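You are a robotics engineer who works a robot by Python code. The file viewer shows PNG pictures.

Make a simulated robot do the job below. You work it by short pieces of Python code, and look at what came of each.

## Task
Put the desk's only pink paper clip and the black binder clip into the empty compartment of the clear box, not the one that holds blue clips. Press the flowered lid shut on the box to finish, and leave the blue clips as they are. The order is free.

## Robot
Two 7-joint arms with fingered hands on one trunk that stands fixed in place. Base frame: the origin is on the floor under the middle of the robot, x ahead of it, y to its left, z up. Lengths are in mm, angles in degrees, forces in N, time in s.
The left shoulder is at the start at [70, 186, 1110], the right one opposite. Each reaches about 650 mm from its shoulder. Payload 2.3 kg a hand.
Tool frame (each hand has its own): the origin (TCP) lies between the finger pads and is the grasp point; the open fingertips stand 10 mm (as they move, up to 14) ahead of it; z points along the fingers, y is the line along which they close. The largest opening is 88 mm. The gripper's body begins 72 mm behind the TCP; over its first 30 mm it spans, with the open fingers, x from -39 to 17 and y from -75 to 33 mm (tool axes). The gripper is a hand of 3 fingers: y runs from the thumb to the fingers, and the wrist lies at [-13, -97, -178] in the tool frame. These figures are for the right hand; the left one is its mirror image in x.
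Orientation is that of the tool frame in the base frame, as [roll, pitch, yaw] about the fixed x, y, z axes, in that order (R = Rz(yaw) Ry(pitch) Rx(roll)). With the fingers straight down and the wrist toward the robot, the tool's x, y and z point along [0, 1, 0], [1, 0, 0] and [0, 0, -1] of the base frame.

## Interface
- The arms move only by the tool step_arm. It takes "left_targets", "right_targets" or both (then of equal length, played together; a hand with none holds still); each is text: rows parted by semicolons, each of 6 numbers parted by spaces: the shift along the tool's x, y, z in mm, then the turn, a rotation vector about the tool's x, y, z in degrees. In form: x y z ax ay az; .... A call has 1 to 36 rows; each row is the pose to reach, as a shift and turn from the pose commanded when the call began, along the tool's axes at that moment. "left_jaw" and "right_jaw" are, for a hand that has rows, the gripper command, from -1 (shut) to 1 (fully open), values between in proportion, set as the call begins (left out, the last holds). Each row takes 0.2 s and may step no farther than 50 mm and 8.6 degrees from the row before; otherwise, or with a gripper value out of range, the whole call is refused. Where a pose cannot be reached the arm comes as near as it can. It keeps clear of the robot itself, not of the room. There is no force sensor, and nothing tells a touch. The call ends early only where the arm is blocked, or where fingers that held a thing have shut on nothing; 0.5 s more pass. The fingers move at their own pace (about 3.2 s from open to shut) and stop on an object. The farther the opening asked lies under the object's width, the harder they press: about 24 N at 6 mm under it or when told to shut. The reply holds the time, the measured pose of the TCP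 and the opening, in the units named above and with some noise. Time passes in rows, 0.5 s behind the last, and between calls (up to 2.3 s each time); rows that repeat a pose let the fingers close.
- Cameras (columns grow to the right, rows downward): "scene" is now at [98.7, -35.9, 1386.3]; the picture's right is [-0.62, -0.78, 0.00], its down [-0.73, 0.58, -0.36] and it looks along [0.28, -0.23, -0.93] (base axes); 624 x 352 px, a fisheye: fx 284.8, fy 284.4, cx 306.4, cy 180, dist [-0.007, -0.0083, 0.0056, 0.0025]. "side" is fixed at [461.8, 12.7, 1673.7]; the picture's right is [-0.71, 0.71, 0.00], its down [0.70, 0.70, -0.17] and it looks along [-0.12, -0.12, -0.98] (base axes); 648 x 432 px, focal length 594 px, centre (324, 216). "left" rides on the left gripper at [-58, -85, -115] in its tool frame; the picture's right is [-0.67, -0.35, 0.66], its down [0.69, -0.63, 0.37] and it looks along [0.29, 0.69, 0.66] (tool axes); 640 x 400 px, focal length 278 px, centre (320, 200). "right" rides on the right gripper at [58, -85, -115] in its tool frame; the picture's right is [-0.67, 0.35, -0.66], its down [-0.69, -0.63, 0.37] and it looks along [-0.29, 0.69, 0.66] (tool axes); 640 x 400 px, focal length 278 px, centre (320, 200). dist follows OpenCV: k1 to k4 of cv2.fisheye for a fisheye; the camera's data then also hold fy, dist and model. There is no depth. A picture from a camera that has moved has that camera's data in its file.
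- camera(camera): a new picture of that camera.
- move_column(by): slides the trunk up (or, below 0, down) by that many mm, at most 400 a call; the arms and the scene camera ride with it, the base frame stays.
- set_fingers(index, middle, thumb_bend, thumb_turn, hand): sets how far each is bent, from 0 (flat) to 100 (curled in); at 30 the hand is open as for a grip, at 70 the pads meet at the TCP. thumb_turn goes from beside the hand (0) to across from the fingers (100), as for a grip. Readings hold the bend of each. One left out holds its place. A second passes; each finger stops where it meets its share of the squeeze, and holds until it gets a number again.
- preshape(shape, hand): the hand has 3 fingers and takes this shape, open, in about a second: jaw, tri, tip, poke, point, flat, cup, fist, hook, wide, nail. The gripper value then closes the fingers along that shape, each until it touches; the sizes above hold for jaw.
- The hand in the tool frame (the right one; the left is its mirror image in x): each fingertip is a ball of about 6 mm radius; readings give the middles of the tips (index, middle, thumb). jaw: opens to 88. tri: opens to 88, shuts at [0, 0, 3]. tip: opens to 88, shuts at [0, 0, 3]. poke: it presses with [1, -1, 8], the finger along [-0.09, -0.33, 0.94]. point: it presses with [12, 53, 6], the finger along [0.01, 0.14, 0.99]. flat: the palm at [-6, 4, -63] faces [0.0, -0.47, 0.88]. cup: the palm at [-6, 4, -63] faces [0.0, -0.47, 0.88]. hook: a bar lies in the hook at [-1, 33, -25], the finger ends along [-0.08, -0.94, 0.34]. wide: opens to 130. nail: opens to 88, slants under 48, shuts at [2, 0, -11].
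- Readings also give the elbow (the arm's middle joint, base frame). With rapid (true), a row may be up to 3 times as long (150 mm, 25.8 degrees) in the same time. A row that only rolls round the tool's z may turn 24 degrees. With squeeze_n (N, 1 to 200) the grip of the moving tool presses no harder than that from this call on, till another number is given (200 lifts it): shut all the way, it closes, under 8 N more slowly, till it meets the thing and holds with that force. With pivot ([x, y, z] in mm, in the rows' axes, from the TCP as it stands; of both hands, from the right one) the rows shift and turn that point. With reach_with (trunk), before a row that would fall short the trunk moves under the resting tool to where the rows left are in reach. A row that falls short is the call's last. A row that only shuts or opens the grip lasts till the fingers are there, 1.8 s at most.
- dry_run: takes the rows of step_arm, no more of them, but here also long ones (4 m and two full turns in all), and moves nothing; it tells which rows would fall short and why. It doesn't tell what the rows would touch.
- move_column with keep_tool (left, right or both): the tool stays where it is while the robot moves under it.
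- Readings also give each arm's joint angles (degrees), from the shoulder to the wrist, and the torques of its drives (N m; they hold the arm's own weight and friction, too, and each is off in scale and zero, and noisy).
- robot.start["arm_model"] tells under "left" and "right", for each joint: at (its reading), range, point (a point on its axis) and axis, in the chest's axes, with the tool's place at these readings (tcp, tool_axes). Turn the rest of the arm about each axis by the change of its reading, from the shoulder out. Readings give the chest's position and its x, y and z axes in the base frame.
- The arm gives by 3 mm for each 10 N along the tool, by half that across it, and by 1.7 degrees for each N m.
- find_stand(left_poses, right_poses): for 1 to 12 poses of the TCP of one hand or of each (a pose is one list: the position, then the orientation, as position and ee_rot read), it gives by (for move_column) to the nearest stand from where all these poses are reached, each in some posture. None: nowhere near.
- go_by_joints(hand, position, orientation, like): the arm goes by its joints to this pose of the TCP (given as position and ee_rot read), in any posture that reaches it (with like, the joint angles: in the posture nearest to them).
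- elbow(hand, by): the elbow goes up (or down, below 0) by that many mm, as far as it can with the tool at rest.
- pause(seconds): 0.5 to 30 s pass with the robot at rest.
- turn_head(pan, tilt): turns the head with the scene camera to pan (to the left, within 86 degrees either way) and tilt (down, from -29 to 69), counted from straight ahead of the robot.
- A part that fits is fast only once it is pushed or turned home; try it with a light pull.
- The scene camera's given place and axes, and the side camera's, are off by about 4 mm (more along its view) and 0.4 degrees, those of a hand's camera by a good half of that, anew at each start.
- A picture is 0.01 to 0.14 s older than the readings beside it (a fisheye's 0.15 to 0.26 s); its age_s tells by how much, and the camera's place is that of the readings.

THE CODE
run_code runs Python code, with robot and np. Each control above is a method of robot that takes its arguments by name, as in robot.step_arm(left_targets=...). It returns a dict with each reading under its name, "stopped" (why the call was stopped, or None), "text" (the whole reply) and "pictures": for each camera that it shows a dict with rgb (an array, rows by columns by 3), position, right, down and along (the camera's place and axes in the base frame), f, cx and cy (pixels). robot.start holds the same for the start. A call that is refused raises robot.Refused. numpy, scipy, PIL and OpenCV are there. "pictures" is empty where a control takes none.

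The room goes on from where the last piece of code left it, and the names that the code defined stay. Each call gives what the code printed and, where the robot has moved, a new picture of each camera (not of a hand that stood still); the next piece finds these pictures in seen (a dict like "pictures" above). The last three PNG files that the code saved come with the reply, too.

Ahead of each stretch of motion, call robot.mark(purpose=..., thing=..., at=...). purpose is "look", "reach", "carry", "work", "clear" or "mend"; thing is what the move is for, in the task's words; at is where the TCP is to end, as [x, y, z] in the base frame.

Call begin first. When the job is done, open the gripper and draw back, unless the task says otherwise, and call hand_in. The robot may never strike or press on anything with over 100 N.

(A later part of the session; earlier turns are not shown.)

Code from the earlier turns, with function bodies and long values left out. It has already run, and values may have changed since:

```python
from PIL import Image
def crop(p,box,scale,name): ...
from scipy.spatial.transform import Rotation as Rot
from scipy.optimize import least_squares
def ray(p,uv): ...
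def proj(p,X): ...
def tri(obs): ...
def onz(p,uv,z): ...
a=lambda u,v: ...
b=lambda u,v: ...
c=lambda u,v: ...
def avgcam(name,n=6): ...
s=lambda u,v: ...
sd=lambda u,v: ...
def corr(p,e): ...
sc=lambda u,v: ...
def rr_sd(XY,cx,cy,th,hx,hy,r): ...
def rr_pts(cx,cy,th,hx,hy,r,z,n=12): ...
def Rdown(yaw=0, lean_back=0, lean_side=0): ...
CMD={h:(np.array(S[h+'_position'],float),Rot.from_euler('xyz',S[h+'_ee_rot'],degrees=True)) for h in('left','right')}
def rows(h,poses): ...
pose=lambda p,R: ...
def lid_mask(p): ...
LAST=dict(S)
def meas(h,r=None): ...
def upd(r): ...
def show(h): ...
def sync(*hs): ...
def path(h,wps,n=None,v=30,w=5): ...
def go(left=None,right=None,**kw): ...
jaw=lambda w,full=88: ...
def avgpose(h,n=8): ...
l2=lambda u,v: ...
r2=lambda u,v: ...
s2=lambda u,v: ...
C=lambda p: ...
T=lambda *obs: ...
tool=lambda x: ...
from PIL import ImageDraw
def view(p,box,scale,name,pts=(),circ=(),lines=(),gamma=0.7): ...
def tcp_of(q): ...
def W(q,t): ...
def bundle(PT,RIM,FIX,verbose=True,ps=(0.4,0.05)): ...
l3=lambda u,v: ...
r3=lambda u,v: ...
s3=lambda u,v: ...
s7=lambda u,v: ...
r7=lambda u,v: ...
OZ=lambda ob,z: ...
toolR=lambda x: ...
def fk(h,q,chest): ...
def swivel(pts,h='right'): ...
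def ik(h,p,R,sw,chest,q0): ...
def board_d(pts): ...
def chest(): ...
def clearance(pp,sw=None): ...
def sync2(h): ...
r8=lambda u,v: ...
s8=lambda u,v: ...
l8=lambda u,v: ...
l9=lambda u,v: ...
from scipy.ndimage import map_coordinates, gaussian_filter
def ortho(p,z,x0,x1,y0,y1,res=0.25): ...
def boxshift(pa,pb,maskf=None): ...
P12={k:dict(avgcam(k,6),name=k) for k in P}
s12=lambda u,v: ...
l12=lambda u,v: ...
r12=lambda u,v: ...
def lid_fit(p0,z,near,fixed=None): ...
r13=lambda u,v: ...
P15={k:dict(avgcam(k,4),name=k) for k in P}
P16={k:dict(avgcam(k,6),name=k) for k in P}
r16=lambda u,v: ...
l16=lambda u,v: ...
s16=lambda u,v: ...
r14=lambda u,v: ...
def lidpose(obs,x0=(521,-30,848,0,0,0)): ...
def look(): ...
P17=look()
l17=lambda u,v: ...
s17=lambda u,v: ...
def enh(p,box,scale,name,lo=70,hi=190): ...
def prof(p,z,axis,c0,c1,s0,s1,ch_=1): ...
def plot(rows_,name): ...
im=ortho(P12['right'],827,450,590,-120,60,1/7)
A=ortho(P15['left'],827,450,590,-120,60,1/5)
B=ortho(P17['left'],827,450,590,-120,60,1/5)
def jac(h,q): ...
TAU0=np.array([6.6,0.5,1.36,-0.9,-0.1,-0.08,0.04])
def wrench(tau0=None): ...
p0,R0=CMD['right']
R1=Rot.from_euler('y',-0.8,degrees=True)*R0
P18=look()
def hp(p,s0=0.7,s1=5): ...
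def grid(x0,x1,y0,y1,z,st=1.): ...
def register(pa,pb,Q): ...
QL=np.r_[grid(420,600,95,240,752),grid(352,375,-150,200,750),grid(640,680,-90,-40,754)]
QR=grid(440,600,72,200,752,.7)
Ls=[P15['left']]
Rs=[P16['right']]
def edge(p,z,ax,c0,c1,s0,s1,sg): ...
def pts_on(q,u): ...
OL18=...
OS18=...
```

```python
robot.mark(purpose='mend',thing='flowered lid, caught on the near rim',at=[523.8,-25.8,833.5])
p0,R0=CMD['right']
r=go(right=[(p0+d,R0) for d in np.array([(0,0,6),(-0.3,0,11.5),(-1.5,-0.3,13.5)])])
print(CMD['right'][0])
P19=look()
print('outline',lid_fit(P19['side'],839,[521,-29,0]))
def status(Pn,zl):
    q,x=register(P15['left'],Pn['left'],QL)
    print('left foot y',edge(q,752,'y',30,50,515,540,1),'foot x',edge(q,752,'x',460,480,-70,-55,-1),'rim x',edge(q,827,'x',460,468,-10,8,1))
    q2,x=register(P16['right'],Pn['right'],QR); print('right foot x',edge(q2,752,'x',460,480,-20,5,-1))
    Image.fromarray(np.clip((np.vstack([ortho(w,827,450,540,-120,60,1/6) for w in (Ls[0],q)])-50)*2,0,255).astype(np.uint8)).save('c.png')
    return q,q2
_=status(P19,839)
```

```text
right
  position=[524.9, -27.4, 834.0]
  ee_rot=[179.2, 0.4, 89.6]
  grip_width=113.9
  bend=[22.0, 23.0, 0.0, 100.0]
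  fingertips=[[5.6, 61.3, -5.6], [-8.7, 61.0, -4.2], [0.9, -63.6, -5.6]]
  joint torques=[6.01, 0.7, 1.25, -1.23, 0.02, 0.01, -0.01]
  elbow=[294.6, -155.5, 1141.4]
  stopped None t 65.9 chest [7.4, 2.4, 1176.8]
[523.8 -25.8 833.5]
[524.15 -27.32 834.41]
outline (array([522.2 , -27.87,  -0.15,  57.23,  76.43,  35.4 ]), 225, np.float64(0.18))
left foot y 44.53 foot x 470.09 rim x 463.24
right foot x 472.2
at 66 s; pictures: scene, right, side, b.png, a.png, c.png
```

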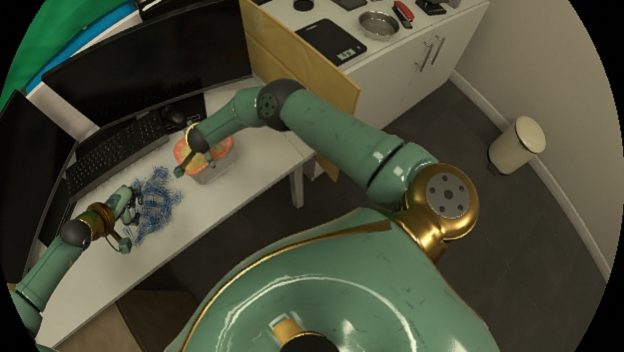

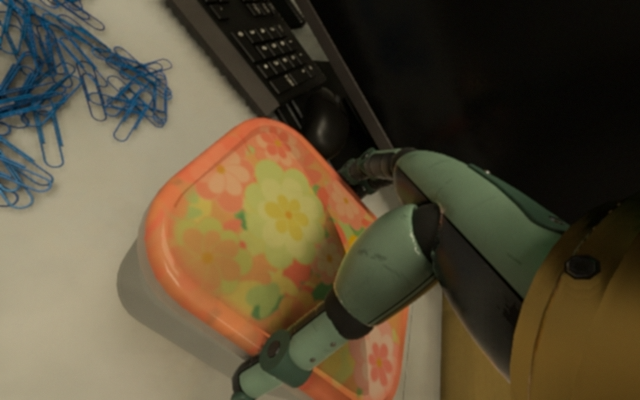

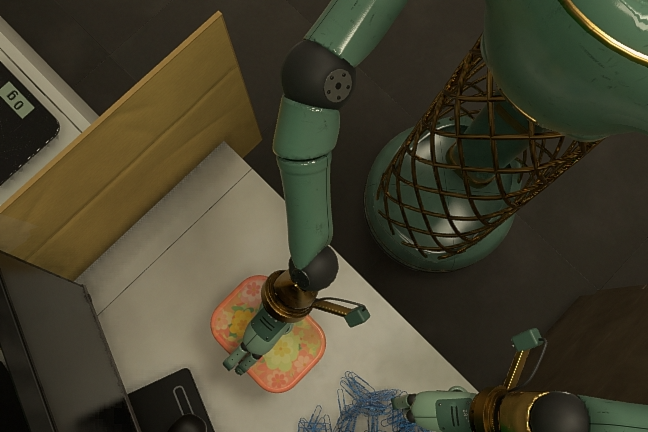

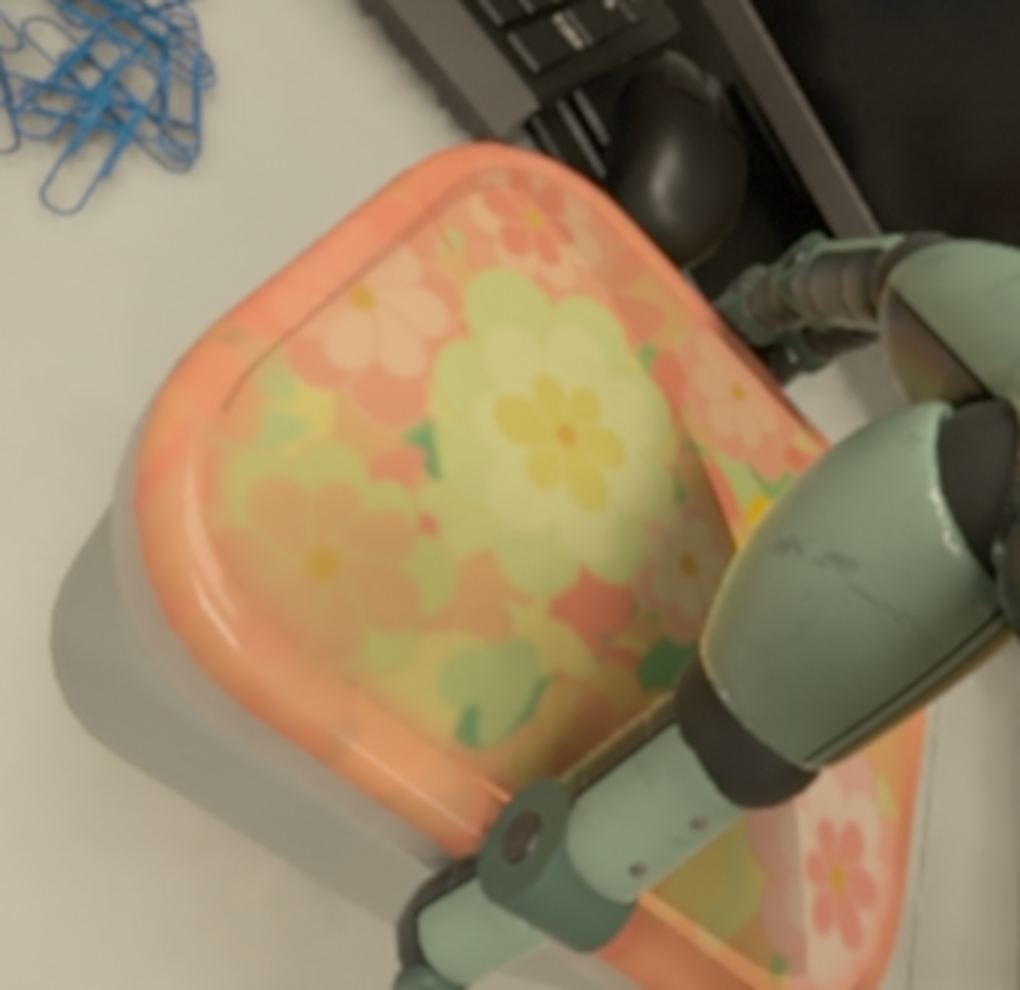

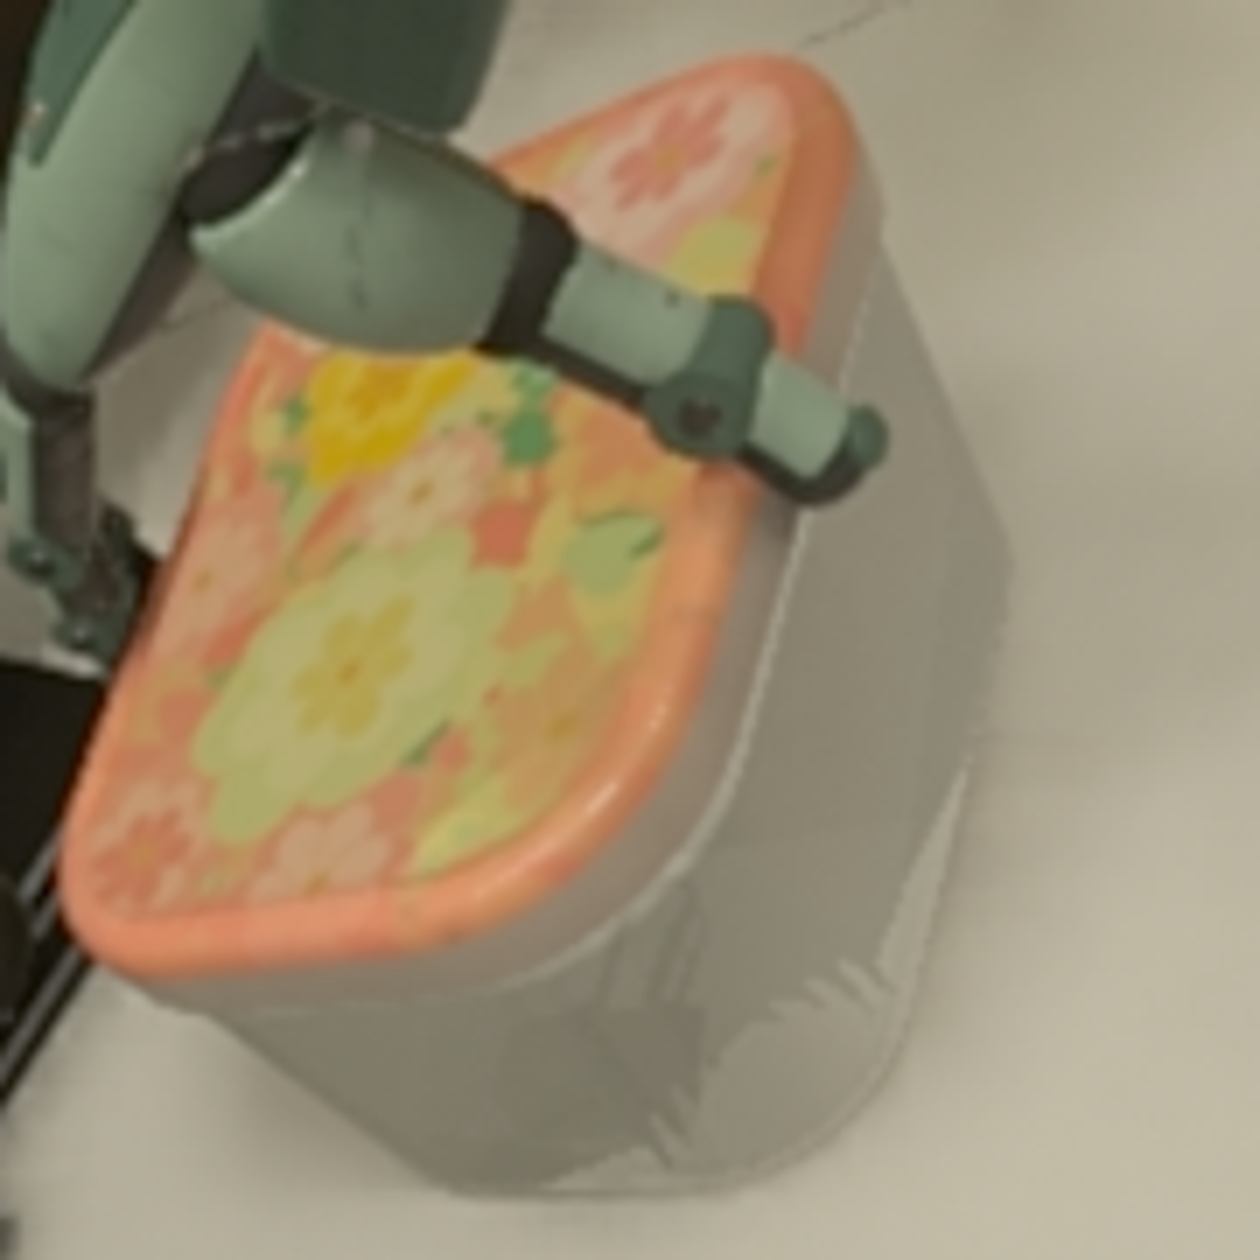

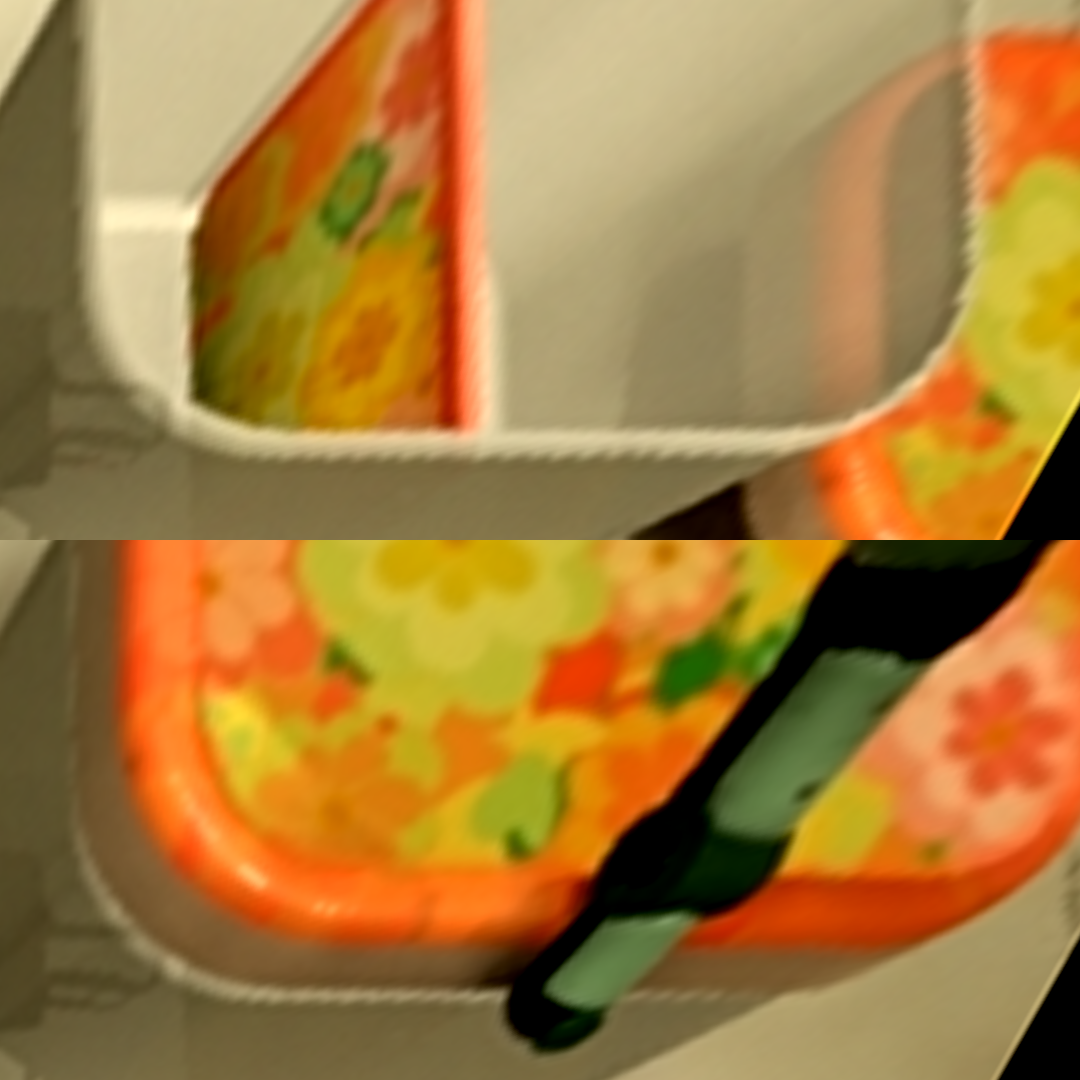

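```python
def texpose(p,x0,ref=None):
    # lid pose by matching its picture with the one taken as it lay on the desk
    pa,xa=ref; Q=grid(-48,48,-68,68,0,1.); Q=Q[rr_sd(Q[:,:2],0,0,0,46,65,26)<0]
    tr=lambda x:Rot.from_euler('xyz',x[3:],degrees=True).apply(Q)+x[:3]
    def feat(p,s):
        im=np.asarray(p['rgb'])+8.; g=np.log(im[...,1]/im[...,0]); b_=np.log(im[...,2]/im[...,0]); return [gaussian_filter(g,s),gaussian_filter(b_,s)]
    def samp(Fs,p,X_): uv=proj(p,X_)-.5; return np.concatenate([map_coordinates(I,[uv[:,1],uv[:,0]],order=1) for I in Fs])
    a0=samp(feat(pa,1),C(pa),tr(xa)); B=feat(p,1); cb=C(p)
    def f(x):
        d=(samp(B,cb,tr(x))-a0).reshape(2,-1); return (d-np.median(d,1)[:,None]).ravel()
    return least_squares(f,x0,loss='cauchy',f_scale=.03).x
ql,qr=_
o19=[(k,(qr,np.array([100+u[0]/3,70+u[1]/3]))) for k,u in dict(green=(566,434),white=(689,566),f1=(534,219),f5=(322,565),f2=(738,392),f4=(839,878)).items()]
print('right',lidpose(o19))
print('left',lidpose([(k,pts_on(ql,u)) for k,u in dict(green=(351,669),white=(421,493),f1=(144,854),f5=(565,724),f2=(203,581),f4=(669,159)).items()]))
for q in Rs+[qr]:
    pts=[]
    for xx in(476,480,485,490,495,500): pts.append(edge(q,752,'y',10,50,xx-1,xx+1,1))
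    print('foot y',pts,'foot x',[edge(q,752,'x',460,480,yy-4,yy+4,-1) for yy in(5,-10,-25)])
QB=np.r_[grid(495,545,-32,48,753,.7),grid(462,490,-100,30,752,.7)]
for q in Ls[1:]+[ql]:
    ca,cb=C(Ls[0]),C(q); A,B=hp(Ls[0]),hp(q)
    def samp(I,p,Q): uv=proj(p,Q)-.5; return map_coordinates(I,[uv[:,1],uv[:,0]],order=1)
    a0=samp(A,ca,QB); c0=np.array([521,-28.6,0])
    print('box shift',least_squares(lambda x:samp(B,cb,Rot.from_euler('z',x[2],degrees=True).apply(QB-c0)+c0+[x[0],x[1],0])-a0,[0,0,0],loss='soft_l1',f_scale=.02).x)
plot([('side box',P15['side'],827,(-20,5),(502,540)),('side lid',P19['side'],838,(0,12),(502,540))],'a.png')
```

```text
right (array([523.5 , -28.24, 847.59,   0.15,  -0.88,  -0.11]), np.float64(0.34))
left (array([519.93, -26.61, 844.57,   0.81,  -1.02,   0.21]), np.float64(0.25))
foot y [np.float64(25.16), np.float64(30.85), np.float64(35.42), np.float64(38.42), np.float64(40.23), np.float64(41.71)] foot x [np.float64(472.06), np.float64(472.15), np.float64(472.18)]
foot y [np.float64(26.54), np.float64(31.71), np.float64(36.1), np.float64(38.82), np.float64(40.56), np.float64(41.75)] foot x [np.float64(471.31), np.float64(471.4), np.float64(471.47)]
foot y [np.float64(25.53), np.float64(31.15), np.float64(35.61), np.float64(38.54), np.float64(40.29), np.float64(41.66)] foot x [np.float64(471.74), np.float64(471.87), np.float64(472.0)]
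foot y [np.float64(25.55), np.float64(31.17), np.float64(35.93), np.float64(38.86), np.float64(40.73), np.float64(42.07)] foot x [np.float64(472.09), np.float64(472.25), np.float64(472.42)]
box shift [-0.33  0.48  0.22]
box shift [-1.26  1.09  0.17]
box shift [-1.31  1.44  0.27]
box shift [-0.78  1.77  0.47]
at 66 s; pictures: a.png
```

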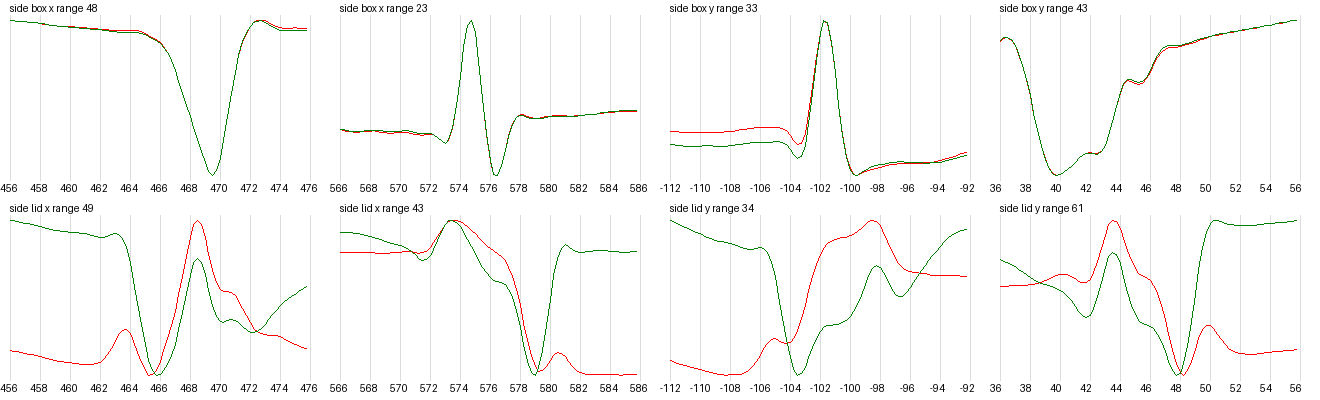

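```python
p0,R0=CMD['right']; R1=Rot.from_euler('xyz',[-0.15,0,0.3],degrees=True)*R0
r=go(right=[(p0+d,R1) for d in np.array([(-0.8,-0.1,2.2),(-1.6,-0.2,1.0)])])
print(CMD['right'][0])
P20=look()
print('outline',lid_fit(P20['side'],839,[521,-29,0]))
ql,qr=status(P20,839)
```

```text
right
  position=[523.9, -26.0, 834.6]
  ee_rot=[178.8, 0.8, 89.5]
  grip_width=113.9
  bend=[22.0, 23.0, 0.0, 100.0]
  fingertips=[[5.6, 61.3, -5.6], [-8.7, 61.0, -4.2], [0.5, -62.7, -6.5]]
  joint torques=[6.87, -0.07, 1.24, -0.96, -0.15, 0.04, 0.07]
  elbow=[293.9, -154.0, 1142.0]
  stopped None t 66.7 chest [7.9, 2.5, 1176.7]
[522.2 -26.  834.5]
[522.   -27.04 835.76]
outline (array([521.45, -29.34,   0.33,  57.32,  76.62,  35.48]), 223, np.float64(0.2))
left foot y 44.11 foot x 469.61 rim x 466.16
right foot x 472.11
at 67 s; pictures: scene, side, b.png, a.png, c.png
```

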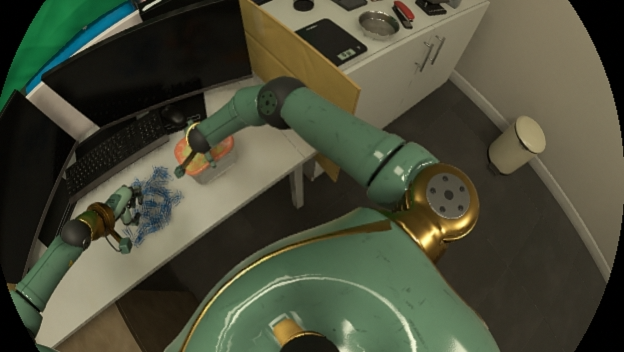

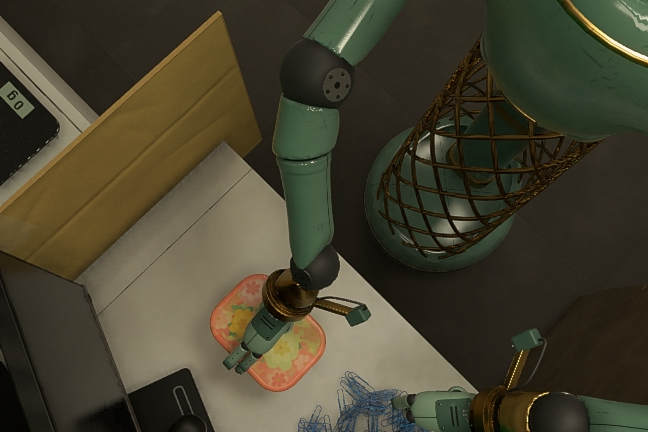

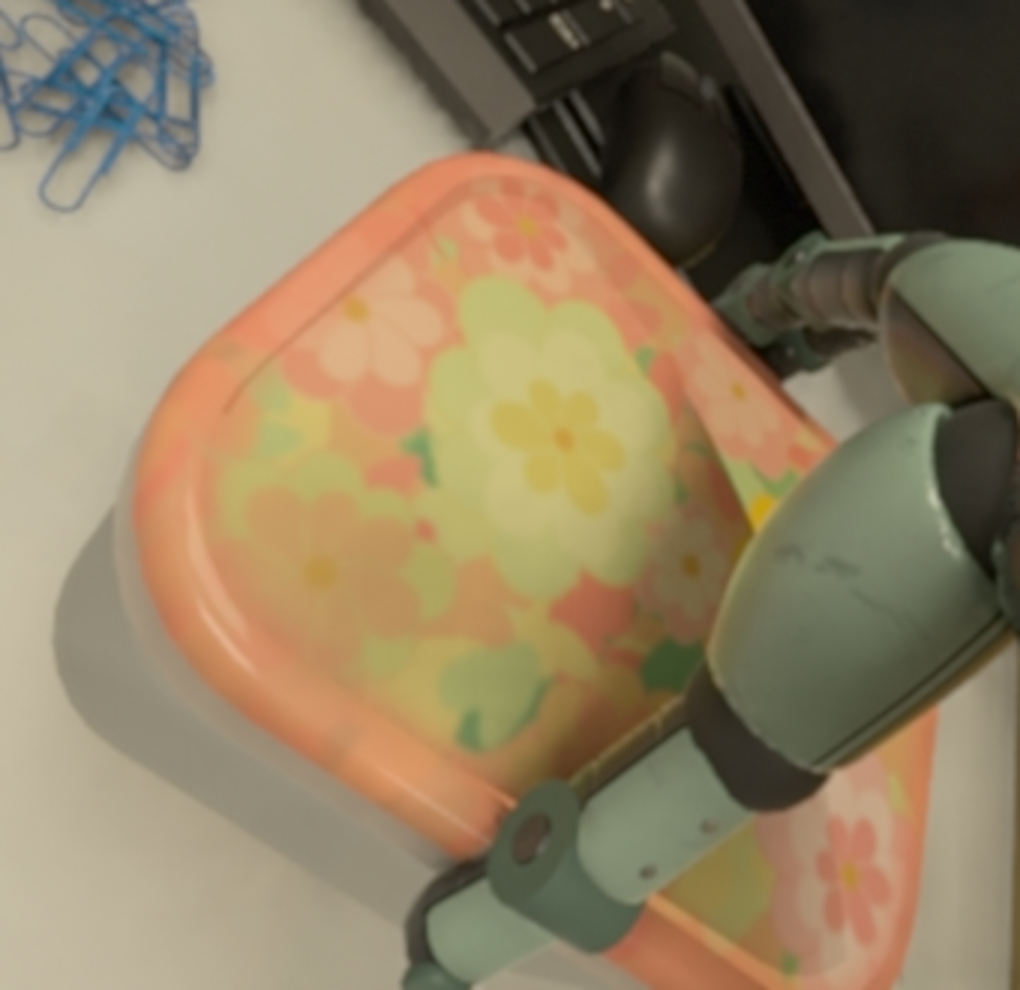

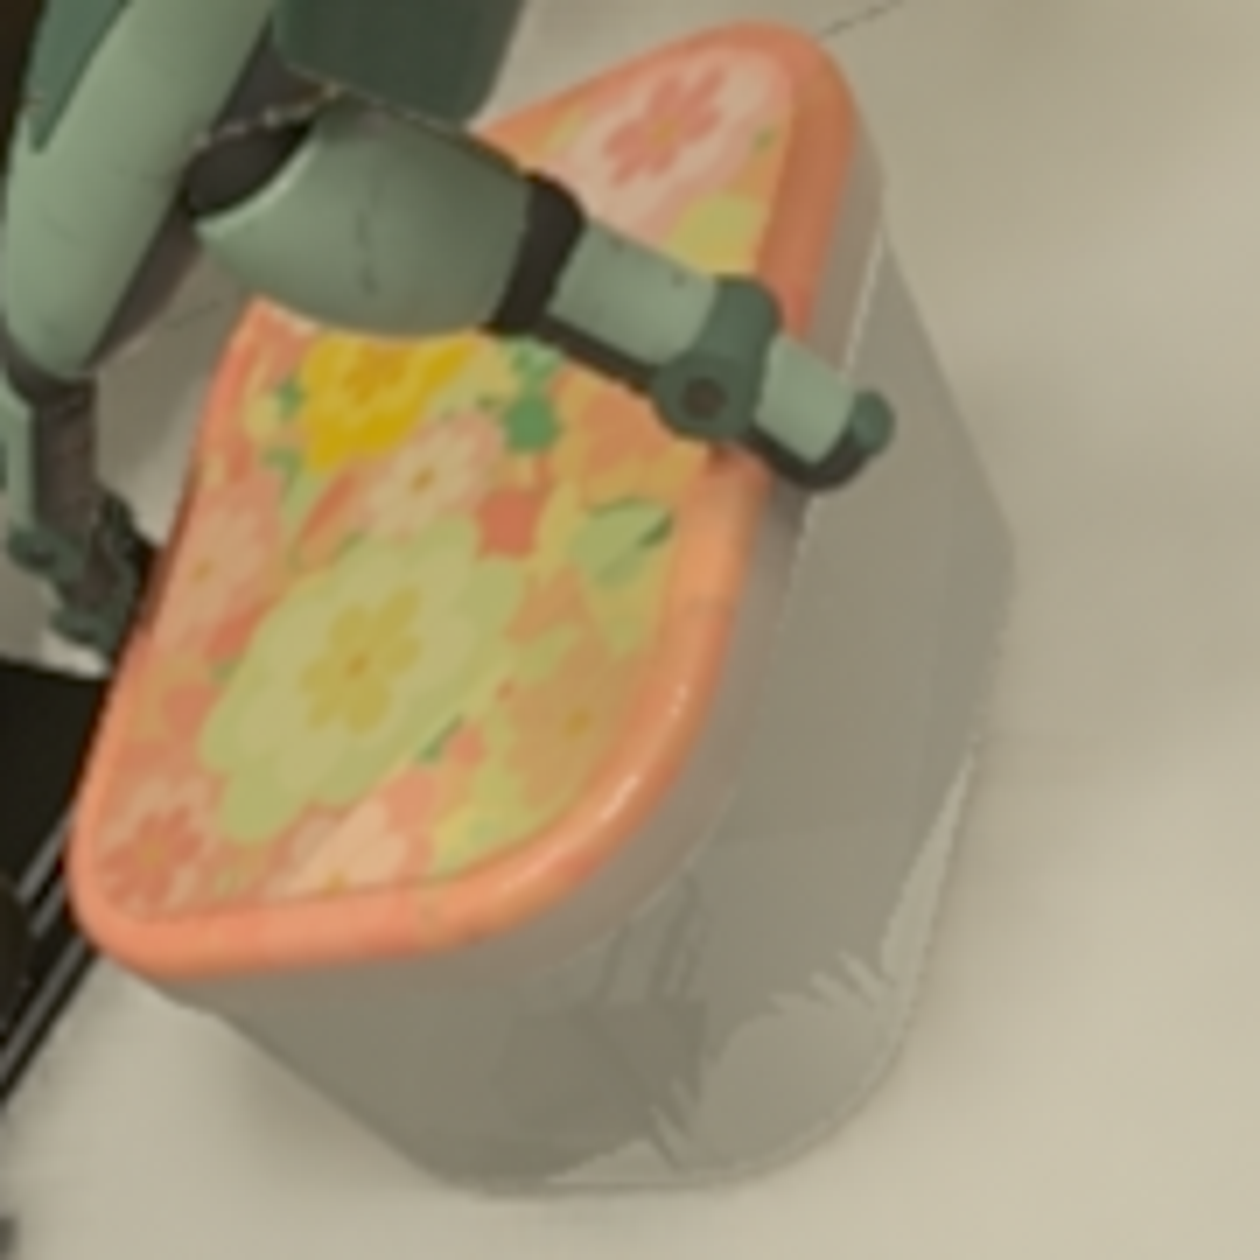

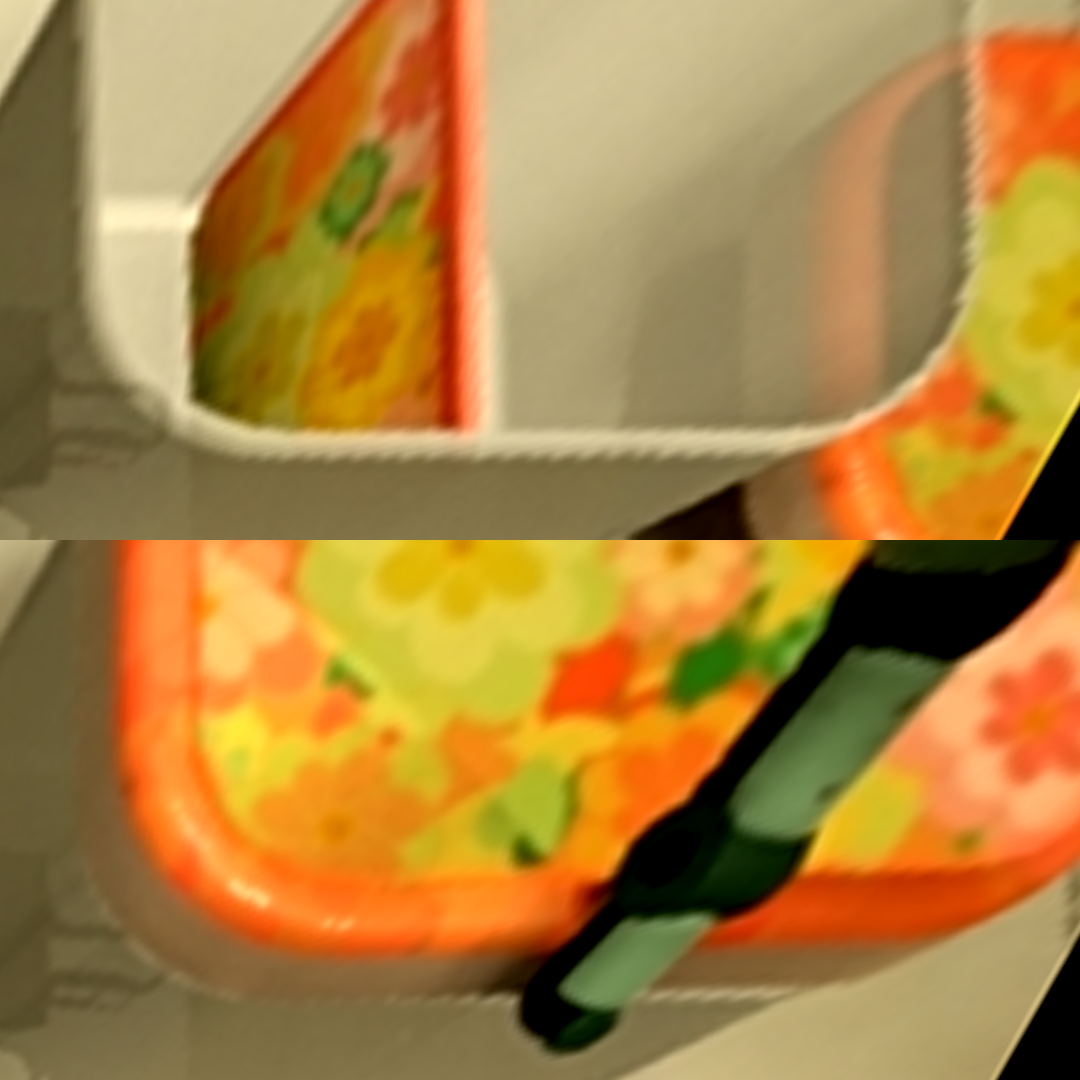

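```python
o20=[(k,(qr,np.array([100+u[0]/3,70+u[1]/3]))) for k,u in dict(green=(564,439),white=(691,566),f1=(528,227),f5=(320,572),f2=(739,391),f4=(851,877)).items()]
xr20=lidpose(o20); print('right',xr20)
xl20=lidpose([(k,pts_on(ql,u)) for k,u in dict(green=(358,664),white=(425,479),f1=(151,855),f5=(579,721),f2=(203,569),f4=(664,133)).items()]); print('left',xl20)
REFR=(qr,xr20[0]); REFL=(ql,xl20[0])
for nm,Pn,z in(('16',P16,848),('17',P17,845),('18',P18,844),('19',P19,846)):
    a_=register(P15['left'],Pn['left'],QL)[0]; b_=register(P16['right'],Pn['right'],QR)[0]
    print(nm,texpose(a_,[518,-28,z,0,0,0],REFL),texpose(b_,[522,-29,z+1,0,0,0],REFR))
def sidec(p,z):
    e=[edge(p,z,'x',456,468,0,12,-1),edge(p,z,'x',575,586,0,12,1),edge(p,z,'y',-112,-101,502,540,-1),edge(p,z,'y',45,56,502,540,1)]
    print('side edges',np.array(e),'centre',(e[0]+e[1])/2,(e[2]+e[3])/2)
for Pn,z in((P17,836),(P18,835),(P19,838),(P20,839)): sidec(Pn['side'],z)
```

```text
right (array([522.39, -29.1 , 848.28,  -2.52,  -1.46,   0.14]), np.float64(0.42))
left (array([518.32, -26.6 , 846.42,  -1.62,  -1.5 ,   0.48]), np.float64(0.11))
16 [514.82 -28.82 848.16   1.04  -0.07   0.93] [519.33 -32.38 848.76   0.2   -0.22   0.43]
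17 [519.22 -26.14 843.92   0.39   1.08   0.38] [522.81 -28.49 845.86  -0.42   1.21  -0.13]
18 [519.49 -26.47 842.72   0.45   1.55   0.66] [522.86 -28.67 844.44  -0.46   1.87   0.02]
19 [520.13 -26.66 844.49   0.73  -1.13  -0.03] [523.8  -28.4  847.17   0.02  -1.    -0.25]
side edges [ 463.36  578.96 -105.14   48.44] centre 521.1600000000001 -28.35
side edges [ 462.83  578.16 -105.01   48.48] centre 520.495 -28.265000000000004
side edges [ 464.53  579.89 -104.56   48.95] centre 522.21 -27.805
side edges [ 463.3   578.76 -106.19   47.56] centre 521.03 -29.314999999999998
at 67 s; pictures: none, as the robot has not moved
```

```python
robot.mark(purpose='work',thing='flowered lid',at=[523,-26,820])
p0,R0=CMD['right']; RR=lambda u:Rot.from_euler('xyz',[2.0*u,1.1*u,0],degrees=True)*R0
r=go(right=[(p0+np.array(d),RR(u)) for d,u in [((0.4,0,-1.2),0.1),((0.6,-0.1,-3),0.4),((0.6,-0.1,-5),0.75),((0.6,-0.1,-7.5),1)]])
print(CMD['right'][0],wrench())
P21=look()
sidec(P21['side'],833)
ql,qr=status(P21,833)
print(texpose(ql,[519,-27,841,0,0,0],REFL),texpose(qr,[522,-29,843,0,0,0],REFR))
```

```text
right
  position=[523.1, -26.8, 824.8]
  ee_rot=[-179.8, -1.4, 89.8]
  grip_width=113.9
  bend=[22.0, 23.0, 0.0, 100.0]
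  fingertips=[[5.6, 61.3, -5.6], [-8.7, 61.0, -4.2], [0.5, -62.7, -6.5]]
  joint torques=[6.22, -0.17, 1.52, -1.24, 0.0, -0.15, 0.02]
  elbow=[294.6, -154.8, 1132.8]
  stopped None t 67.9 chest [7.9, 2.3, 1176.7]
[522.8 -26.1 827. ] [-8.05 -4.79  4.46  0.73 -1.19  0.27]
[523.4  -27.46 826.03]
side edges [ 462.8   577.86 -105.56   47.46] centre 520.33 -29.05
left foot y 44.03 foot x 469.49 rim x 462.01
right foot x 471.99
[518.63 -26.65 837.79   0.4   -0.08   0.68] [523.07 -29.68 838.98  -0.41  -0.23   0.36]
at 68 s; pictures: scene, right, side, b.png, a.png, c.png
```

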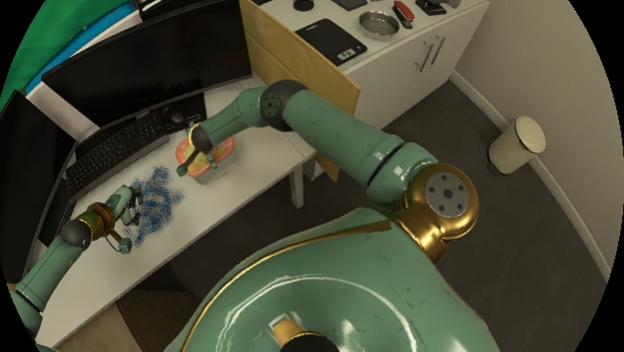

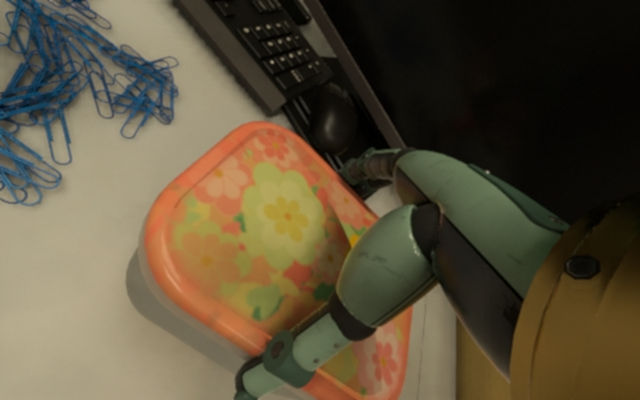

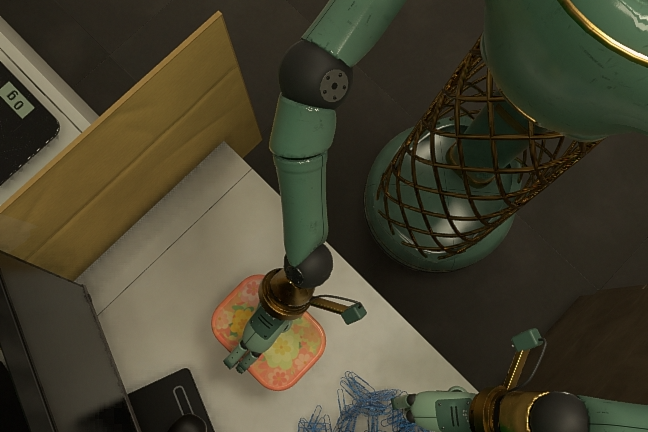

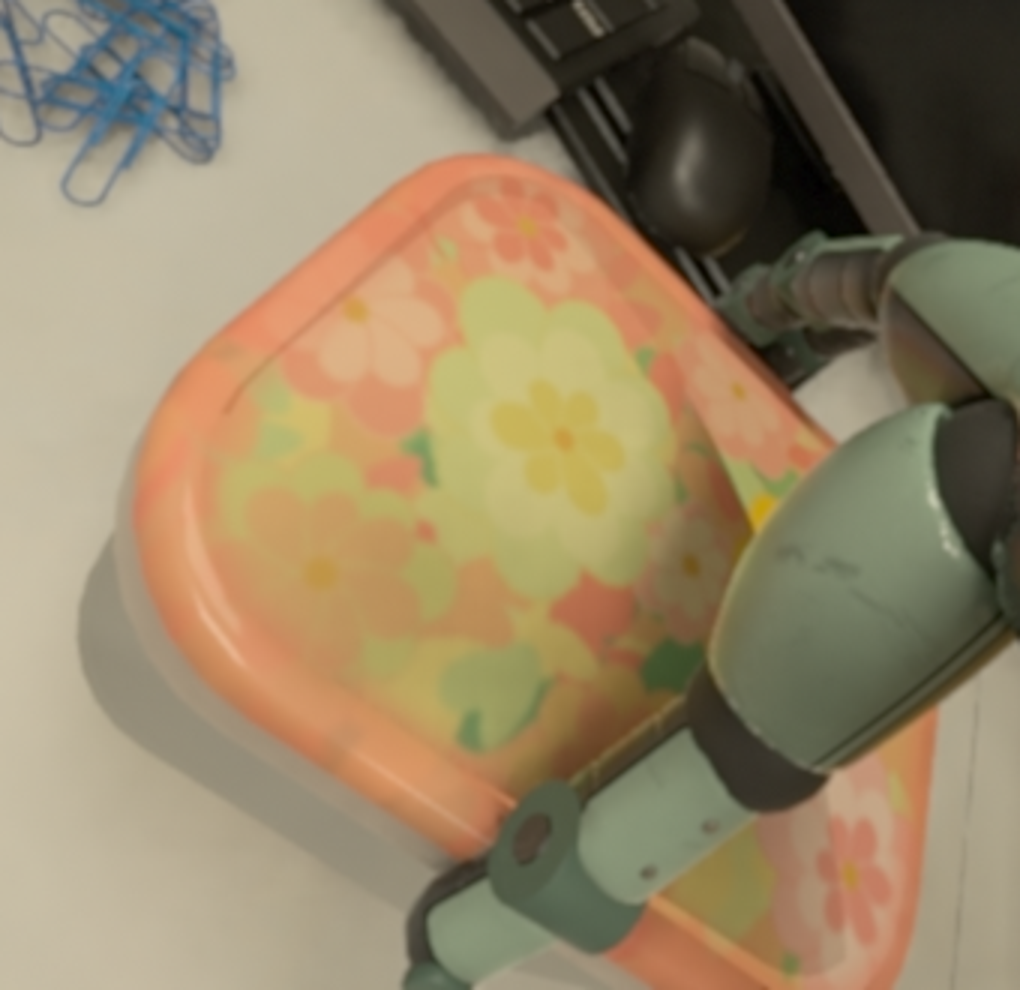

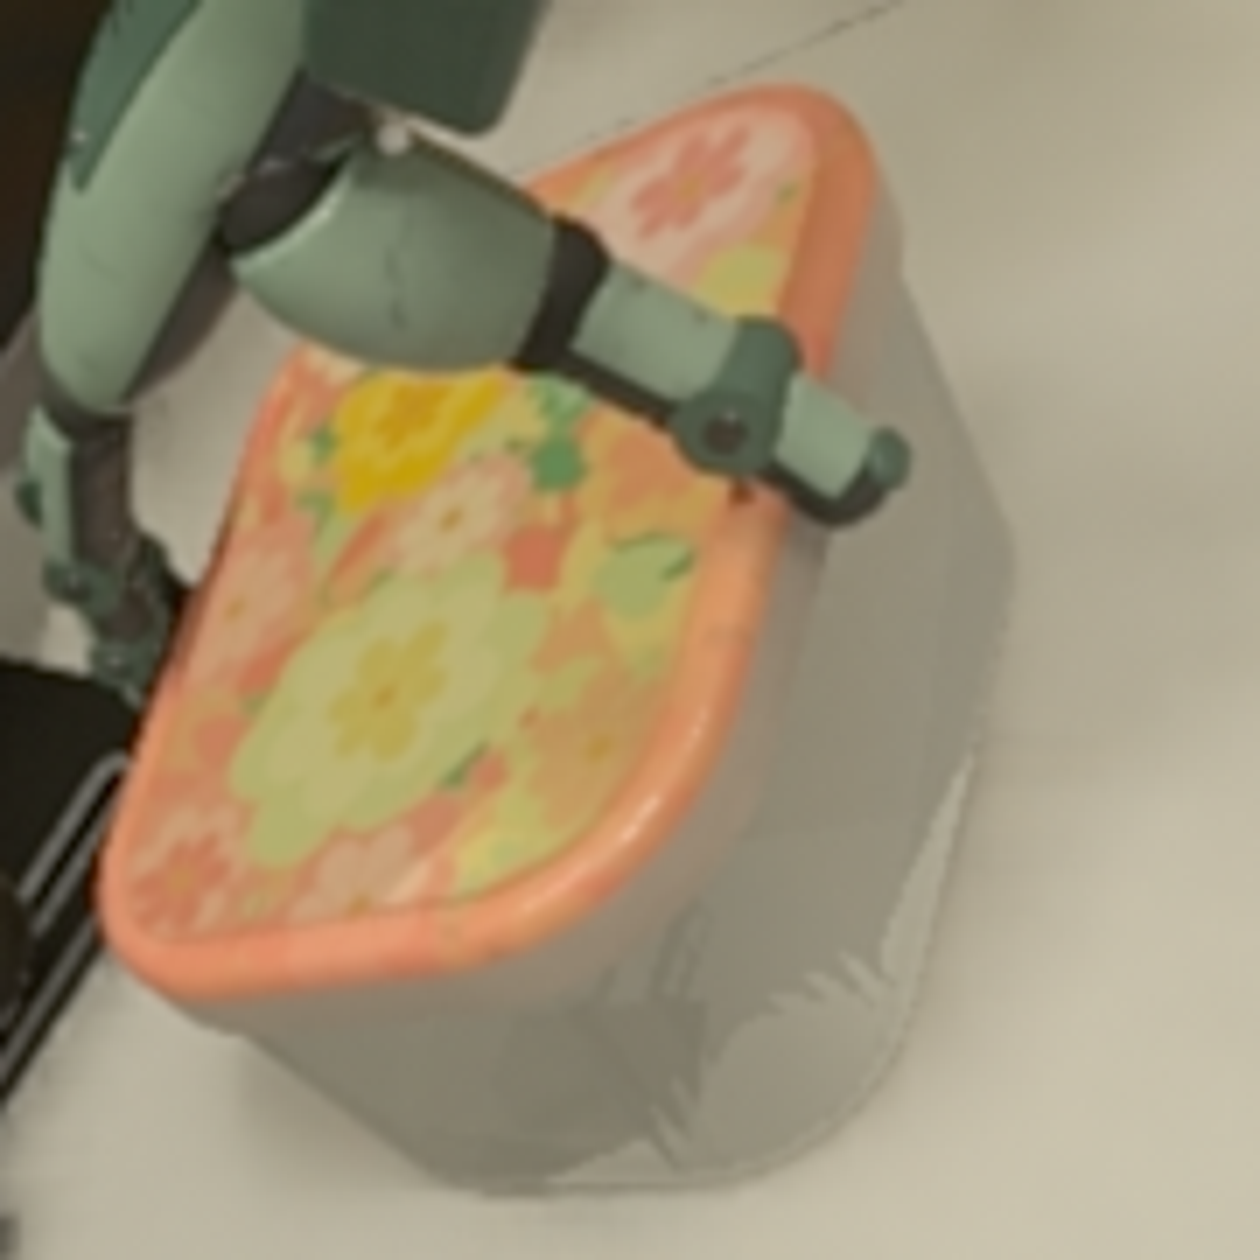

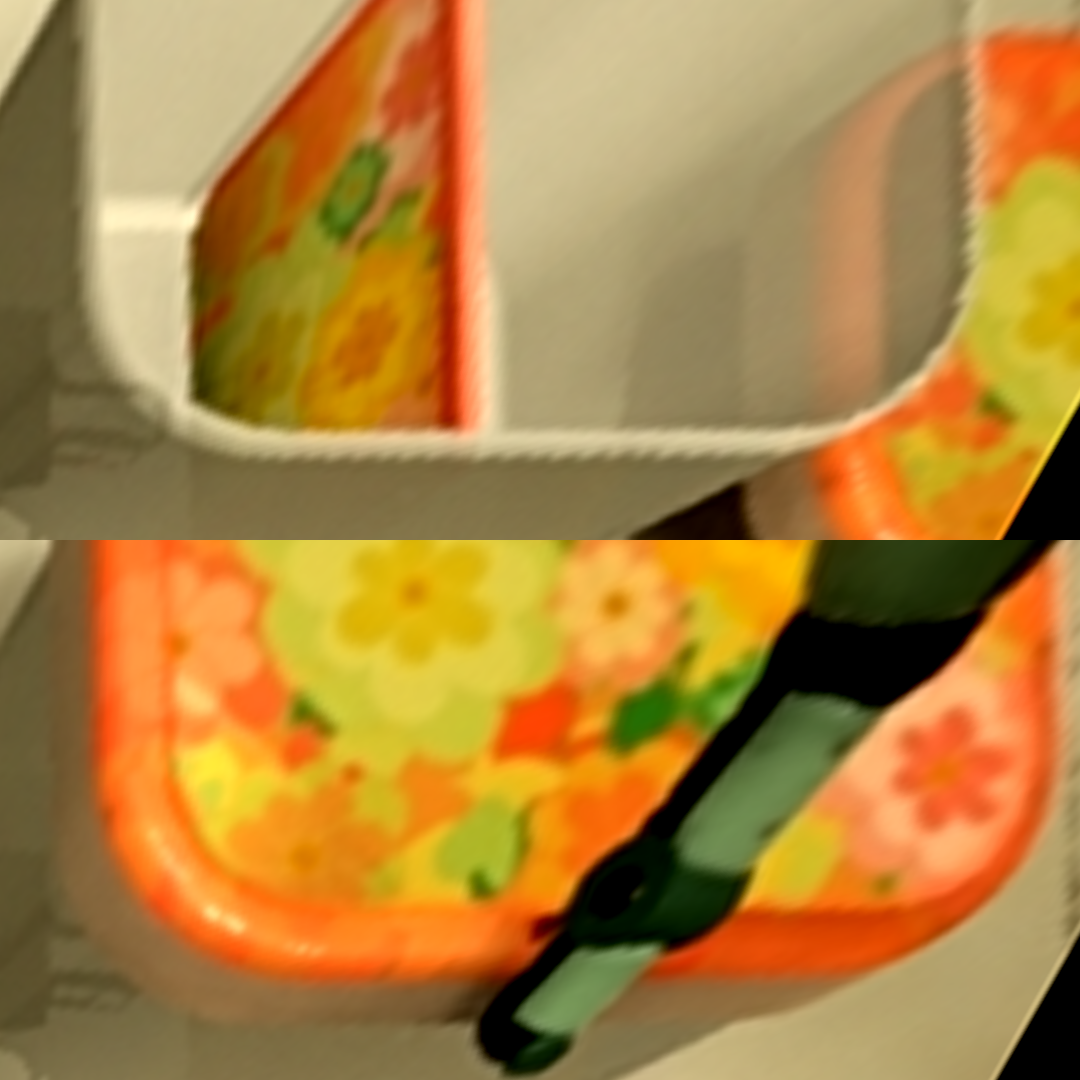

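```python
p0,R0=CMD['right']
robot.mark(purpose='work',thing='flowered lid',at=[523,-26,820])
r=go(right=[(p0+[0,0,-d],R0) for d in (3,6,9,12)])
print(CMD['right'][0],wrench())
P22=look()
sidec(P22['side'],829)
ql,qr=status(P22,829)
print(texpose(ql,[519,-27,835,0,0,0],REFL),texpose(qr,[522,-29,836,0,0,0],REFR))
```

```text
right
  position=[523.2, -26.0, 819.9]
  ee_rot=[179.5, -1.5, 89.9]
  grip_width=113.5
  bend=[22.0, 22.0, 0.0, 100.0]
  fingertips=[[5.6, 62.7, -6.0], [-8.9, 61.9, -3.9], [0.5, -62.7, -6.5]]
  joint torques=[0.9, 0.45, -0.02, 1.47, 0.7, 0.18, -0.08]
  elbow=[291.1, -150.9, 1128.6]
  stopped None t 69.0 chest [2.5, 2.4, 1176.6]
[522.8 -26.1 815. ] [-0.47 -0.83 11.78  0.2  -0.61  0.07]
[523.76 -24.59 821.36]
side edges [ 463.41  578.67 -104.64   48.42] centre 521.04 -28.11
left foot y 44.18 foot x 469.82 rim x 467.11
right foot x 472.49
[519.02 -25.72 834.31   0.69  -0.77   0.81] [523.53 -28.9  834.96   0.08  -0.7    0.62]
at 69 s; pictures: scene, right, side, b.png, a.png, c.png
```

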